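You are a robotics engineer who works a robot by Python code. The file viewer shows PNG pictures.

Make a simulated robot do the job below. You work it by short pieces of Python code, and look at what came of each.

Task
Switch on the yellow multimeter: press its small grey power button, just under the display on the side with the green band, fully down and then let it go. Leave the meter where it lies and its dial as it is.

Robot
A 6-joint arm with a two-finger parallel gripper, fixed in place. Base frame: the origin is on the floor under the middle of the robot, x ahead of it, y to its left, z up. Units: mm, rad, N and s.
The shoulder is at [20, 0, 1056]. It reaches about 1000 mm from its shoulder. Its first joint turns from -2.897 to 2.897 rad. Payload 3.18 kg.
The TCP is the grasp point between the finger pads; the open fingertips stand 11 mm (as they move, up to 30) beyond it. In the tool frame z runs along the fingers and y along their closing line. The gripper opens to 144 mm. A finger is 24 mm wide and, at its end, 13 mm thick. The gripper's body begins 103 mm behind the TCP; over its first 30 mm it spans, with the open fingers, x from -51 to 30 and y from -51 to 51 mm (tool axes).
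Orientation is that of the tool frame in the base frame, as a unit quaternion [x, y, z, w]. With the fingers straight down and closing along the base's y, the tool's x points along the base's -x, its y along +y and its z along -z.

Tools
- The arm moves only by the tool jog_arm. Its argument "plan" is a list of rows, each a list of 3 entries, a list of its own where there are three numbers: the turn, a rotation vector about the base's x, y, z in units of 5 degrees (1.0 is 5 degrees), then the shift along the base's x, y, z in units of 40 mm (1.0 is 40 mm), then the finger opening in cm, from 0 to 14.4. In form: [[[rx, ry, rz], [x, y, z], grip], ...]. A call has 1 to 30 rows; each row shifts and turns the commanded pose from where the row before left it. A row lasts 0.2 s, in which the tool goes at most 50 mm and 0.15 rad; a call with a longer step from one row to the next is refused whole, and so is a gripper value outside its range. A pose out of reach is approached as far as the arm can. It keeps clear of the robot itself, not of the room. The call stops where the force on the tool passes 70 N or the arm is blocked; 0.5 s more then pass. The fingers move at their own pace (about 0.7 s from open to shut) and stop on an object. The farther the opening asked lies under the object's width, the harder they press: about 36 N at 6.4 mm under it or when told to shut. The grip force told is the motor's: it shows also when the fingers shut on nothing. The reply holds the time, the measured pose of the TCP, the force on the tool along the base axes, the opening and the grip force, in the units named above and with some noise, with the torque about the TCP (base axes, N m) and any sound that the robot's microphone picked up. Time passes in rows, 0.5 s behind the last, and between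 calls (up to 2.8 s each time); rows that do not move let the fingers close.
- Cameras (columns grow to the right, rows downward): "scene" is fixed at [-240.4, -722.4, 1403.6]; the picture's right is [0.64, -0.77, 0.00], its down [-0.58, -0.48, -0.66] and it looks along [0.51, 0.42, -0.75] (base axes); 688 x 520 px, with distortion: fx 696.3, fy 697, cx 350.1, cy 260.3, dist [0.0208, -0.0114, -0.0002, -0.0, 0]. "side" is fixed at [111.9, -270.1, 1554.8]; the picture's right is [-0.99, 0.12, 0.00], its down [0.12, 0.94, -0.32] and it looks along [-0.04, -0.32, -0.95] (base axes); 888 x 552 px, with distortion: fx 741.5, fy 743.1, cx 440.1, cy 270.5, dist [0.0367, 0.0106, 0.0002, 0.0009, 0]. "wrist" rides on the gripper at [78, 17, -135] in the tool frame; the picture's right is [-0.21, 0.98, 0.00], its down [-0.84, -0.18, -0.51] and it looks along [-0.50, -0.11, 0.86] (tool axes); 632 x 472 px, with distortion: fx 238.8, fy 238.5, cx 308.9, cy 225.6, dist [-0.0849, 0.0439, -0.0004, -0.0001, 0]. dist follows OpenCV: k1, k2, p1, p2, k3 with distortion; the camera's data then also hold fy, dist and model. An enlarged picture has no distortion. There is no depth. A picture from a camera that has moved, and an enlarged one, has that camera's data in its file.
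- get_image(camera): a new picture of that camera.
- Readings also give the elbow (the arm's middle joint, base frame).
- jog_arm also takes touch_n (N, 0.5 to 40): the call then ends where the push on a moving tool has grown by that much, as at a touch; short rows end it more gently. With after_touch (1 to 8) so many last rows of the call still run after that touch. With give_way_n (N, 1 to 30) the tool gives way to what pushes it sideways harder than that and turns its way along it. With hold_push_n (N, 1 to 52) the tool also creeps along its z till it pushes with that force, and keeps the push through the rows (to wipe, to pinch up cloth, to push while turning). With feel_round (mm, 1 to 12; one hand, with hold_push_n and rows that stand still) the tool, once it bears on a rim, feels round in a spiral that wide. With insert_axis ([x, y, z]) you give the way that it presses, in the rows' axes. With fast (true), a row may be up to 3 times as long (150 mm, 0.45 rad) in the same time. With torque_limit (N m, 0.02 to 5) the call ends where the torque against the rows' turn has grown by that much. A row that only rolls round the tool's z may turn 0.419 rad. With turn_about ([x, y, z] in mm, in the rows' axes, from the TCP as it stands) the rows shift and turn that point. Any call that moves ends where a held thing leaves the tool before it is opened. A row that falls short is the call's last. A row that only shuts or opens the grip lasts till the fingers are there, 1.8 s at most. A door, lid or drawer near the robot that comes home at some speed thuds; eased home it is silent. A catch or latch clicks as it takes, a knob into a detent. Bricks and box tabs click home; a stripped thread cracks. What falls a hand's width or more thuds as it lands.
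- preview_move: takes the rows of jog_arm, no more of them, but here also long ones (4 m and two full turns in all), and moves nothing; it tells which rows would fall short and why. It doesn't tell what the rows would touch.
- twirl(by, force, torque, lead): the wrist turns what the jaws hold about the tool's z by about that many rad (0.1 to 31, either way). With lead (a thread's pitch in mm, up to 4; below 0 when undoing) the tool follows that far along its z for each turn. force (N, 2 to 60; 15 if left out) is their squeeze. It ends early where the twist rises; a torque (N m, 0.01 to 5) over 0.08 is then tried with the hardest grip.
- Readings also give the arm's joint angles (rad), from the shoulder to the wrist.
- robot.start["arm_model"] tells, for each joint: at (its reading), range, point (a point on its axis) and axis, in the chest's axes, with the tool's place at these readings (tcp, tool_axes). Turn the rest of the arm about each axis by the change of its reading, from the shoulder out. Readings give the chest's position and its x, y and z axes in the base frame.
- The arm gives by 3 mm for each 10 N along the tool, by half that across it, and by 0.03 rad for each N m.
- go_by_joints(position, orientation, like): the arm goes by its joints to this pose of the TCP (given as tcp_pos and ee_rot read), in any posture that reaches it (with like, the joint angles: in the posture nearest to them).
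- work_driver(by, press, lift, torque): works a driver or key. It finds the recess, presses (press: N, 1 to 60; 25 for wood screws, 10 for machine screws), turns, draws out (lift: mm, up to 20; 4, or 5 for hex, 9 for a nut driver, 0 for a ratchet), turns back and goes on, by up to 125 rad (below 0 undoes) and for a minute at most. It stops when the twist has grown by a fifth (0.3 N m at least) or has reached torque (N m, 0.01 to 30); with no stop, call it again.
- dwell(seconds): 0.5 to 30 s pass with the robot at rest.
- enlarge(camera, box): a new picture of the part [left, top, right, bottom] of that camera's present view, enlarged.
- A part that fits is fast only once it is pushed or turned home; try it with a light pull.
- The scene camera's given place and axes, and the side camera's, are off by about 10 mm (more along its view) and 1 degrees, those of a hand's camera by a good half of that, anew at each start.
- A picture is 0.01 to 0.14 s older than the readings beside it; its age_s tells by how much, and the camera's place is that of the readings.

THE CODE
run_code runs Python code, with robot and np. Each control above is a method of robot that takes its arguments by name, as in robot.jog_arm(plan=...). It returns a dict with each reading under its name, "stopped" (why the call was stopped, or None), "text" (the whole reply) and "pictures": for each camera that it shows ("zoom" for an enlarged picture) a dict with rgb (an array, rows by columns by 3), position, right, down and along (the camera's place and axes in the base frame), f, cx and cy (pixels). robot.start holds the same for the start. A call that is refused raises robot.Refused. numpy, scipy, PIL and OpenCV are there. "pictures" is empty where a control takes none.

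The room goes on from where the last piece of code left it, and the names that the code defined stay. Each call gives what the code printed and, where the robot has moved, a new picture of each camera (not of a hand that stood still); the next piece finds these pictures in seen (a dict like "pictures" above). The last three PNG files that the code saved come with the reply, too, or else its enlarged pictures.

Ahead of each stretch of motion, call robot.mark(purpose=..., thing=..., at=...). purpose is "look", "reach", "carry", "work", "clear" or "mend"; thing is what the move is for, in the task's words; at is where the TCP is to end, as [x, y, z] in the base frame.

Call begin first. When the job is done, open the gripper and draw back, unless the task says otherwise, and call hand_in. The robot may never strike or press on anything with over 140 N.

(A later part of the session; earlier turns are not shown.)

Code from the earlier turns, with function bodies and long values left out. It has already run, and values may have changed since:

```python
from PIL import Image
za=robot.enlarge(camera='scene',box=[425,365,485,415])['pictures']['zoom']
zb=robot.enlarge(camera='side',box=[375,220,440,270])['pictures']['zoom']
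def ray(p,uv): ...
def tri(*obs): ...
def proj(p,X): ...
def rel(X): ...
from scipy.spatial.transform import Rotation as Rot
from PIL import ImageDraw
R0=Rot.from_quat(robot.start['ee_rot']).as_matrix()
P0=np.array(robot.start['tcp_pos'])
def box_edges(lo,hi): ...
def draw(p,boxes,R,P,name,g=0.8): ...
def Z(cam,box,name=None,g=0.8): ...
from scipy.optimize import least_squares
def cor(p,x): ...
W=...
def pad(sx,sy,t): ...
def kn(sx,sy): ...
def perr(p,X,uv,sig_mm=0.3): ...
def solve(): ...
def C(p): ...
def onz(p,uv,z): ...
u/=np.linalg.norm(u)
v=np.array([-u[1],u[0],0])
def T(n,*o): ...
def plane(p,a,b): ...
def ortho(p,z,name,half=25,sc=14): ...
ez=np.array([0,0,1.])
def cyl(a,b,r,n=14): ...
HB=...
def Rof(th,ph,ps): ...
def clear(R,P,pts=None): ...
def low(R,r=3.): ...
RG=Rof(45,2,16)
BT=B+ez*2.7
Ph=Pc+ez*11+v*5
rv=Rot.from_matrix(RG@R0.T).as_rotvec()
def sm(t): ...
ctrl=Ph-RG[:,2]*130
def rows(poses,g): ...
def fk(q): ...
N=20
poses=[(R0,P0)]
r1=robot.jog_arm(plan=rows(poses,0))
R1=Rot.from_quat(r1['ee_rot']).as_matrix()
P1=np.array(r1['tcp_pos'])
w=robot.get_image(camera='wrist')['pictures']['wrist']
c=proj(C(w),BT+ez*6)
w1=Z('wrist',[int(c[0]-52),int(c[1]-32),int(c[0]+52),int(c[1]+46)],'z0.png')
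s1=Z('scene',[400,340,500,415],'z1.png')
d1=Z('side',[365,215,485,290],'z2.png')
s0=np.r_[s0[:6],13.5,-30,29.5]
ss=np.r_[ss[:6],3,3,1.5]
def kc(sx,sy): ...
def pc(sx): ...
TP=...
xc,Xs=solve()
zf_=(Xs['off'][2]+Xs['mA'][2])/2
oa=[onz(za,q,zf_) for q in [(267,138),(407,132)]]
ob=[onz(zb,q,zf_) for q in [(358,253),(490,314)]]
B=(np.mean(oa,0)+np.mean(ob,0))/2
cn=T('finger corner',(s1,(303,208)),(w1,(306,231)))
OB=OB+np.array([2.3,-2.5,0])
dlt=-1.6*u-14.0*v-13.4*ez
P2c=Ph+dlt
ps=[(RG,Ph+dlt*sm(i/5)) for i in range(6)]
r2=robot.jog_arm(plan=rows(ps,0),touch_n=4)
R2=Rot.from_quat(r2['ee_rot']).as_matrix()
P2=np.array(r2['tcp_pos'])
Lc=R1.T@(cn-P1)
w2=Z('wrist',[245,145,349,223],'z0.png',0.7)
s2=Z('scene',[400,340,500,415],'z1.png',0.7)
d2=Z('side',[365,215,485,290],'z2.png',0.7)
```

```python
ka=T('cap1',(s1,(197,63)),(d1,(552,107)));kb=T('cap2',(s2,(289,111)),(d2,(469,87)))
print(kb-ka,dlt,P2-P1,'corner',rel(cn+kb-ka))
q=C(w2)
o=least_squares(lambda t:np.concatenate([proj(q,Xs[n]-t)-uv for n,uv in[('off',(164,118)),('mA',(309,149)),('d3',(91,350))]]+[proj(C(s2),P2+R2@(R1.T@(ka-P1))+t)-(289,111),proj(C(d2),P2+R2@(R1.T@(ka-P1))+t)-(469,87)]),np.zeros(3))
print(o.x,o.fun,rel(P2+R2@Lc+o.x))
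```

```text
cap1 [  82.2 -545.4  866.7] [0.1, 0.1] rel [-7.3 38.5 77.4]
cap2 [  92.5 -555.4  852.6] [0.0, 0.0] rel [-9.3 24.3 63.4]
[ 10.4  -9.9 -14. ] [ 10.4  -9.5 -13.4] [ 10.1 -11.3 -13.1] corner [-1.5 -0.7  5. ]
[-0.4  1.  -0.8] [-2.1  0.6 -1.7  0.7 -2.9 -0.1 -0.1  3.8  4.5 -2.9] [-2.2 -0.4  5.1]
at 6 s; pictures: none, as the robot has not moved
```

```python
steps=[0.6*u-1.4*ez,-0.9*ez]+[-0.6*ez]*10
robot.mark(purpose='work',thing='power button of the yellow multimeter',at=(P2c+0.6*u-5*ez).round(1).tolist())
r3=robot.jog_arm(plan=[[[0,0,0],(s/40).tolist(),0] for s in steps],touch_n=10);print(r3['text'])
R3=Rot.from_quat(r3['ee_rot']).as_matrix();P3=np.array(r3['tcp_pos']);print(P3-P2,rel(P3+R3@Lc))
w3=Z('wrist',[245,145,349,223],'z0.png',0.7)
s3=Z('scene',[400,340,500,415],'z1.png',0.7)
d3=Z('side',[365,215,485,290],'z2.png',0.7)
```

```text
clock: 9.1
tcp_pos: [118.9, -553.1, 819.1]
ee_rot: [0.416, 0.824, -0.076, 0.378]
force: [-0.5, -0.4, 2.4]
wrist_torque: [-0.04, 0.01, 0.0]
finger_gap: 0.0
finger_force: 26.6
joint angles: [1.686, 0.764, 0.0, 2.063, 1.789, 0.67, -2.431]
elbow: [-16.2, -299.0, 1313.3]
joints allow a turn about the tool's z of: [5.411, -0.524]
chest position: [-0.1, 0.2, 1056.0]
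chest axes: [[1.0, 0.0, 0.0], [0.0, 1.0, 0.0], [0.0, 0.0, 1.0]]
heard: click
stopped in row 12: the force on the tool changed by as much as was asked; the commanded pose now lies on the row's line, as far along as the tool got
[ 1.4  2.3 -2.5] [-0.3 -1.3  3.5]
at 9 s; pictures: scene, wrist, side, z0.png, z1.png, z2.png
```

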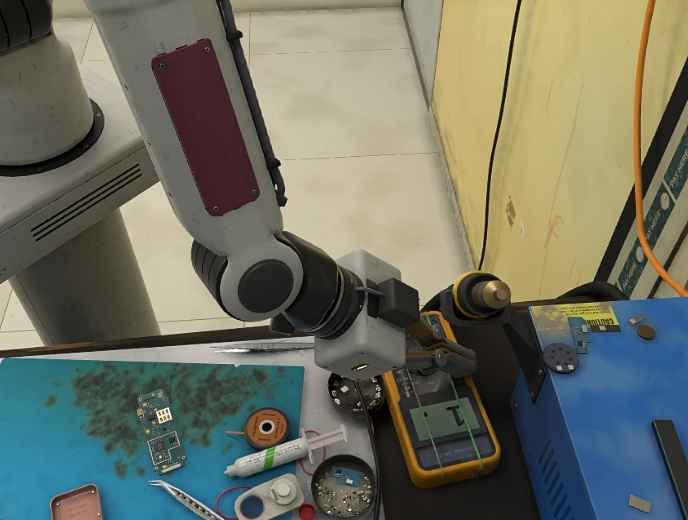

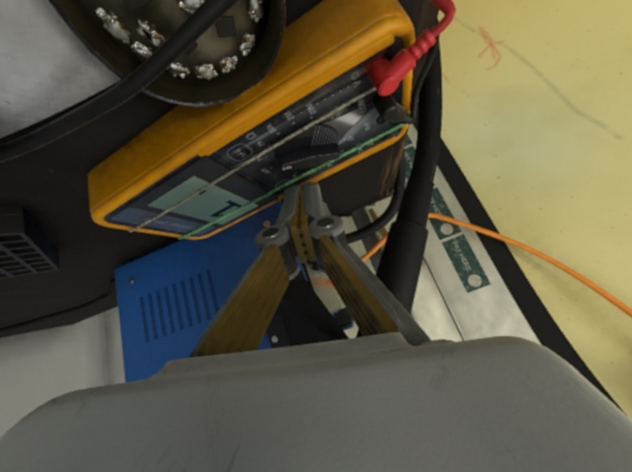

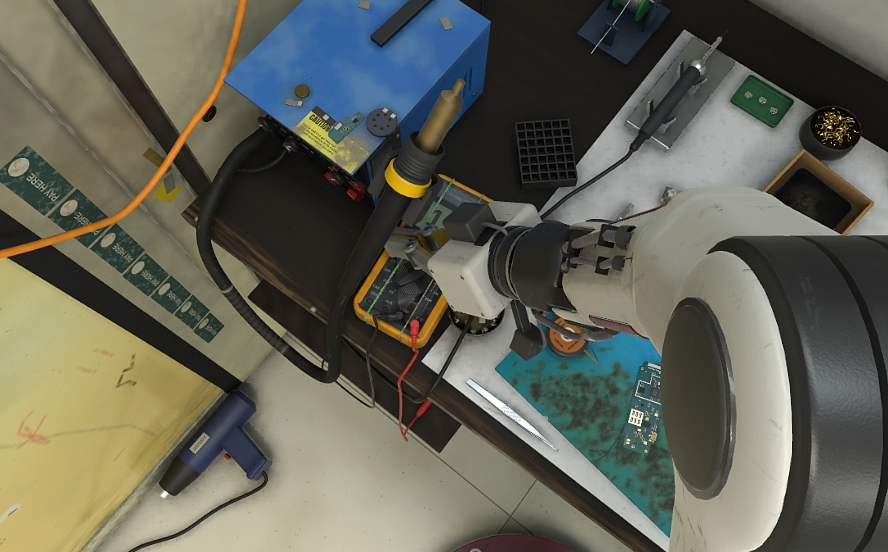

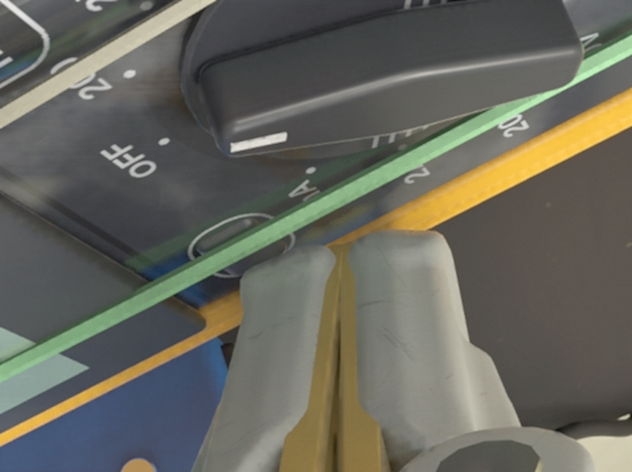

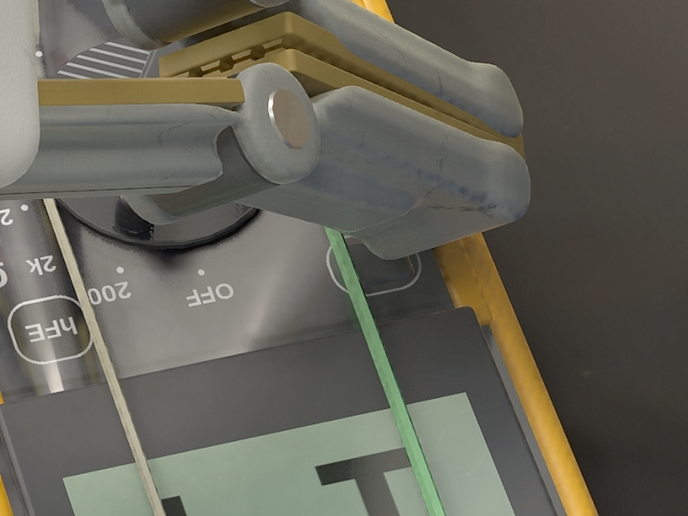

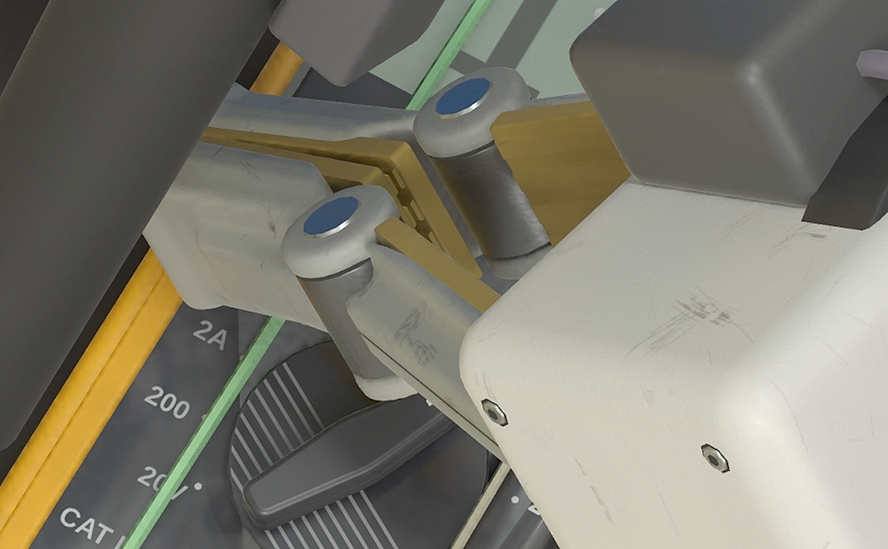

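```python
Pe=P3+12*ez-RG[:,2]*150+10*v
c1_=P3+28*ez;c2_=P3+5*ez-RG[:,2]*60+15*v
N=13
ps=[]
for i in range(N+1):
    s=sm(i/N);ps.append((RG,(1-s)**3*P3+3*s*(1-s)**2*c1_+3*s*s*(1-s)*c2_+s**3*Pe))
HB['open']=((-16,-97,-103),(16,97,27))
plan=rows(ps,0)
cl=[clear(*p) for p in ps[1:]]
for i,(c,row) in enumerate(zip(cl,plan)):
    if i>=7: row[2]=14.4
    print(i,rel(ps[i+1][1]+RG@Lc),c,row[2])
assert all(c['open']>10 for c in cl[7:]) and all(min(val for k,val in c.items() if k!='open')>=7 for c in cl)
robot.mark(purpose='clear',thing='power button of the yellow multimeter',at=Pe.round(1).tolist())
r4=robot.jog_arm(plan=plan);print(r4['text'])
e1=Z('scene',[350,295,530,495],'z0.png',1);e2=Z('scene',[425,365,485,415],'z1.png',1);e3=Z('side',[340,165,520,355],'z2.png',1)
```

```text
0 [-0.1 -1.1  4.9] {'tips': 25, 'links': 11, 'body': 28, 'box': 15, 'flange': 67, 'wrist': 90, 'cam': 85, 'open': 0} 0
1 [-0.  -0.5  8.7] {'tips': 23, 'links': 9, 'body': 28, 'box': 16, 'flange': 69, 'wrist': 91, 'cam': 85, 'open': 0} 0
2 [ 0.   1.8 14.5] {'tips': 21, 'links': 7, 'body': 30, 'box': 18, 'flange': 73, 'wrist': 94, 'cam': 87, 'open': 0} 0
3 [ 0.2  7.  21.8] {'tips': 19, 'links': 7, 'body': 35, 'box': 24, 'flange': 79, 'wrist': 100, 'cam': 92, 'open': 0} 0
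4 [ 0.4 15.6 30.5] {'tips': 19, 'links': 11, 'body': 43, 'box': 34, 'flange': 89, 'wrist': 110, 'cam': 100, 'open': 0} 0
5 [ 0.7 27.7 40.8] {'tips': 20, 'links': 16, 'body': 56, 'box': 49, 'flange': 103, 'wrist': 125, 'cam': 112, 'open': 0} 0
6 [ 1.2 42.6 52.7] {'tips': 22, 'links': 23, 'body': 71, 'box': 66, 'flange': 120, 'wrist': 143, 'cam': 126, 'open': 3} 0
7 [ 1.7 59.2 66.2] {'tips': 24, 'links': 39, 'body': 91, 'box': 84, 'flange': 137, 'wrist': 163, 'cam': 143, 'open': 18} 14.4
8 [ 2.3 76.  80.8] {'tips': 27, 'links': 55, 'body': 111, 'box': 104, 'flange': 156, 'wrist': 184, 'cam': 160, 'open': 24} 14.4
9 [ 2.8 91.3 95.5] {'tips': 39, 'links': 70, 'body': 128, 'box': 121, 'flange': 174, 'wrist': 204, 'cam': 177, 'open': 38} 14.4
10 [  3.2 103.7 108.6] {'tips': 51, 'links': 83, 'body': 144, 'box': 134, 'flange': 189, 'wrist': 221, 'cam': 191, 'open': 50} 14.4
11 [  3.5 111.9 118. ] {'tips': 59, 'links': 91, 'body': 152, 'box': 144, 'flange': 200, 'wrist': 232, 'cam': 201, 'open': 58} 14.4
12 [  3.6 114.8 121.5] {'tips': 62, 'links': 95, 'body': 156, 'box': 148, 'flange': 204, 'wrist': 236, 'cam': 205, 'open': 61} 14.4
clock: 12.2
tcp_pos: [25.6, -481.9, 936.2]
ee_rot: [0.419, 0.824, -0.072, 0.374]
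force: [0.8, -0.7, 0.6]
wrist_torque: [-0.02, 0.0, 0.01]
finger_gap: 143.9
finger_force: 0.0
joint angles: [1.939, 0.422, 0.0, 2.206, 1.321, 0.771, -2.119]
elbow: [-51.4, -182.9, 1398.5]
joints allow a turn about the tool's z of: [5.061, -0.873]
chest position: [-0.1, 0.2, 1056.0]
chest axes: [[1.0, 0.0, 0.0], [0.0, 1.0, 0.0], [0.0, 0.0, 1.0]]
at 12 s; pictures: scene, wrist, side, z0.png, z1.png, z2.png
```

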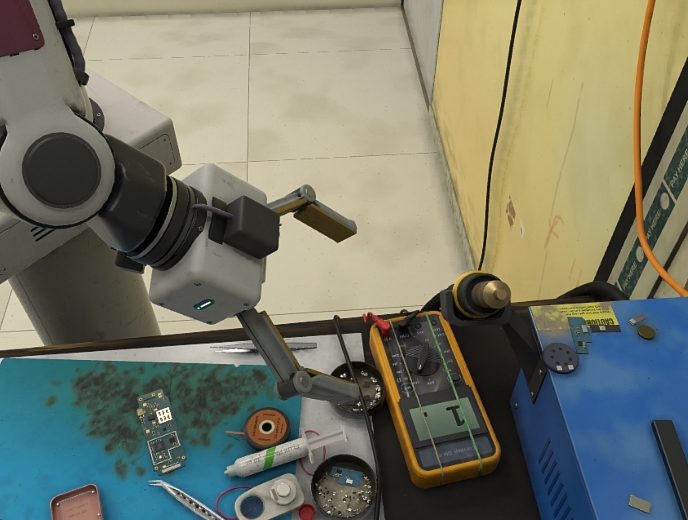

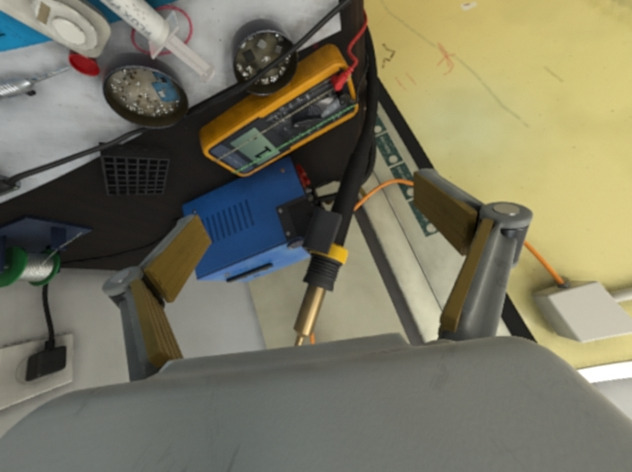

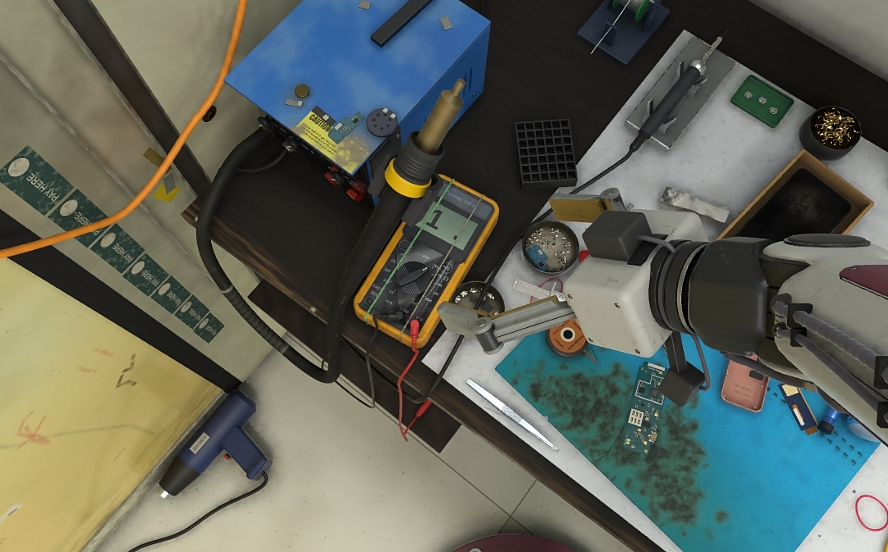

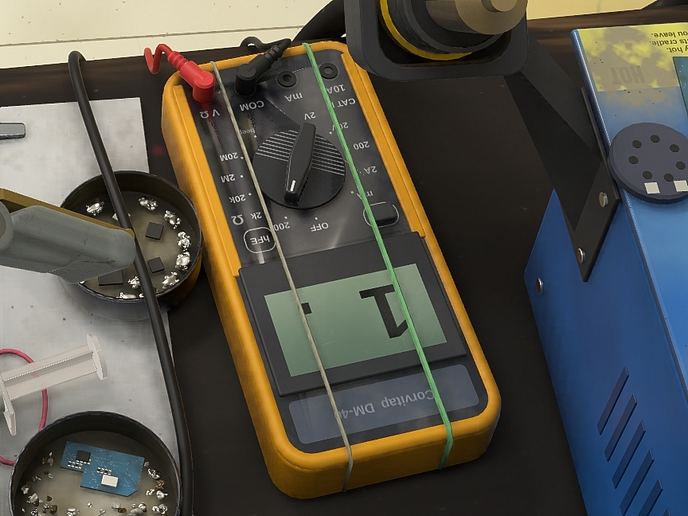

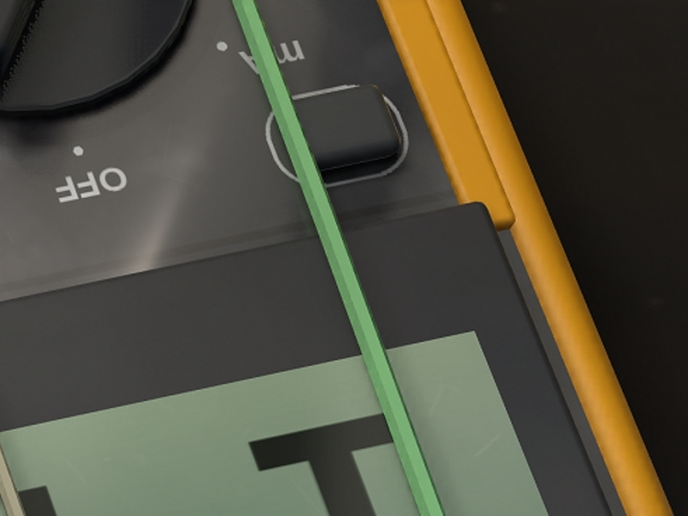

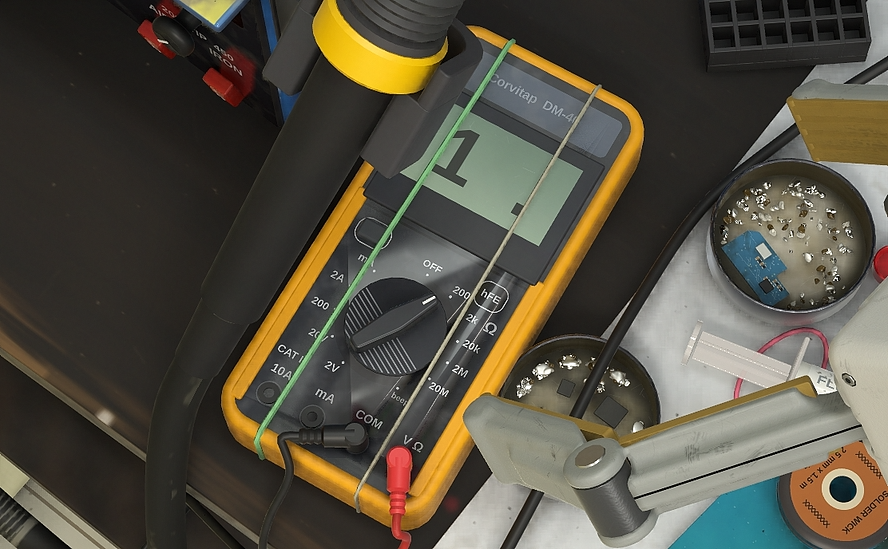

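Request:
hand_in()

```text
Handed in.
```

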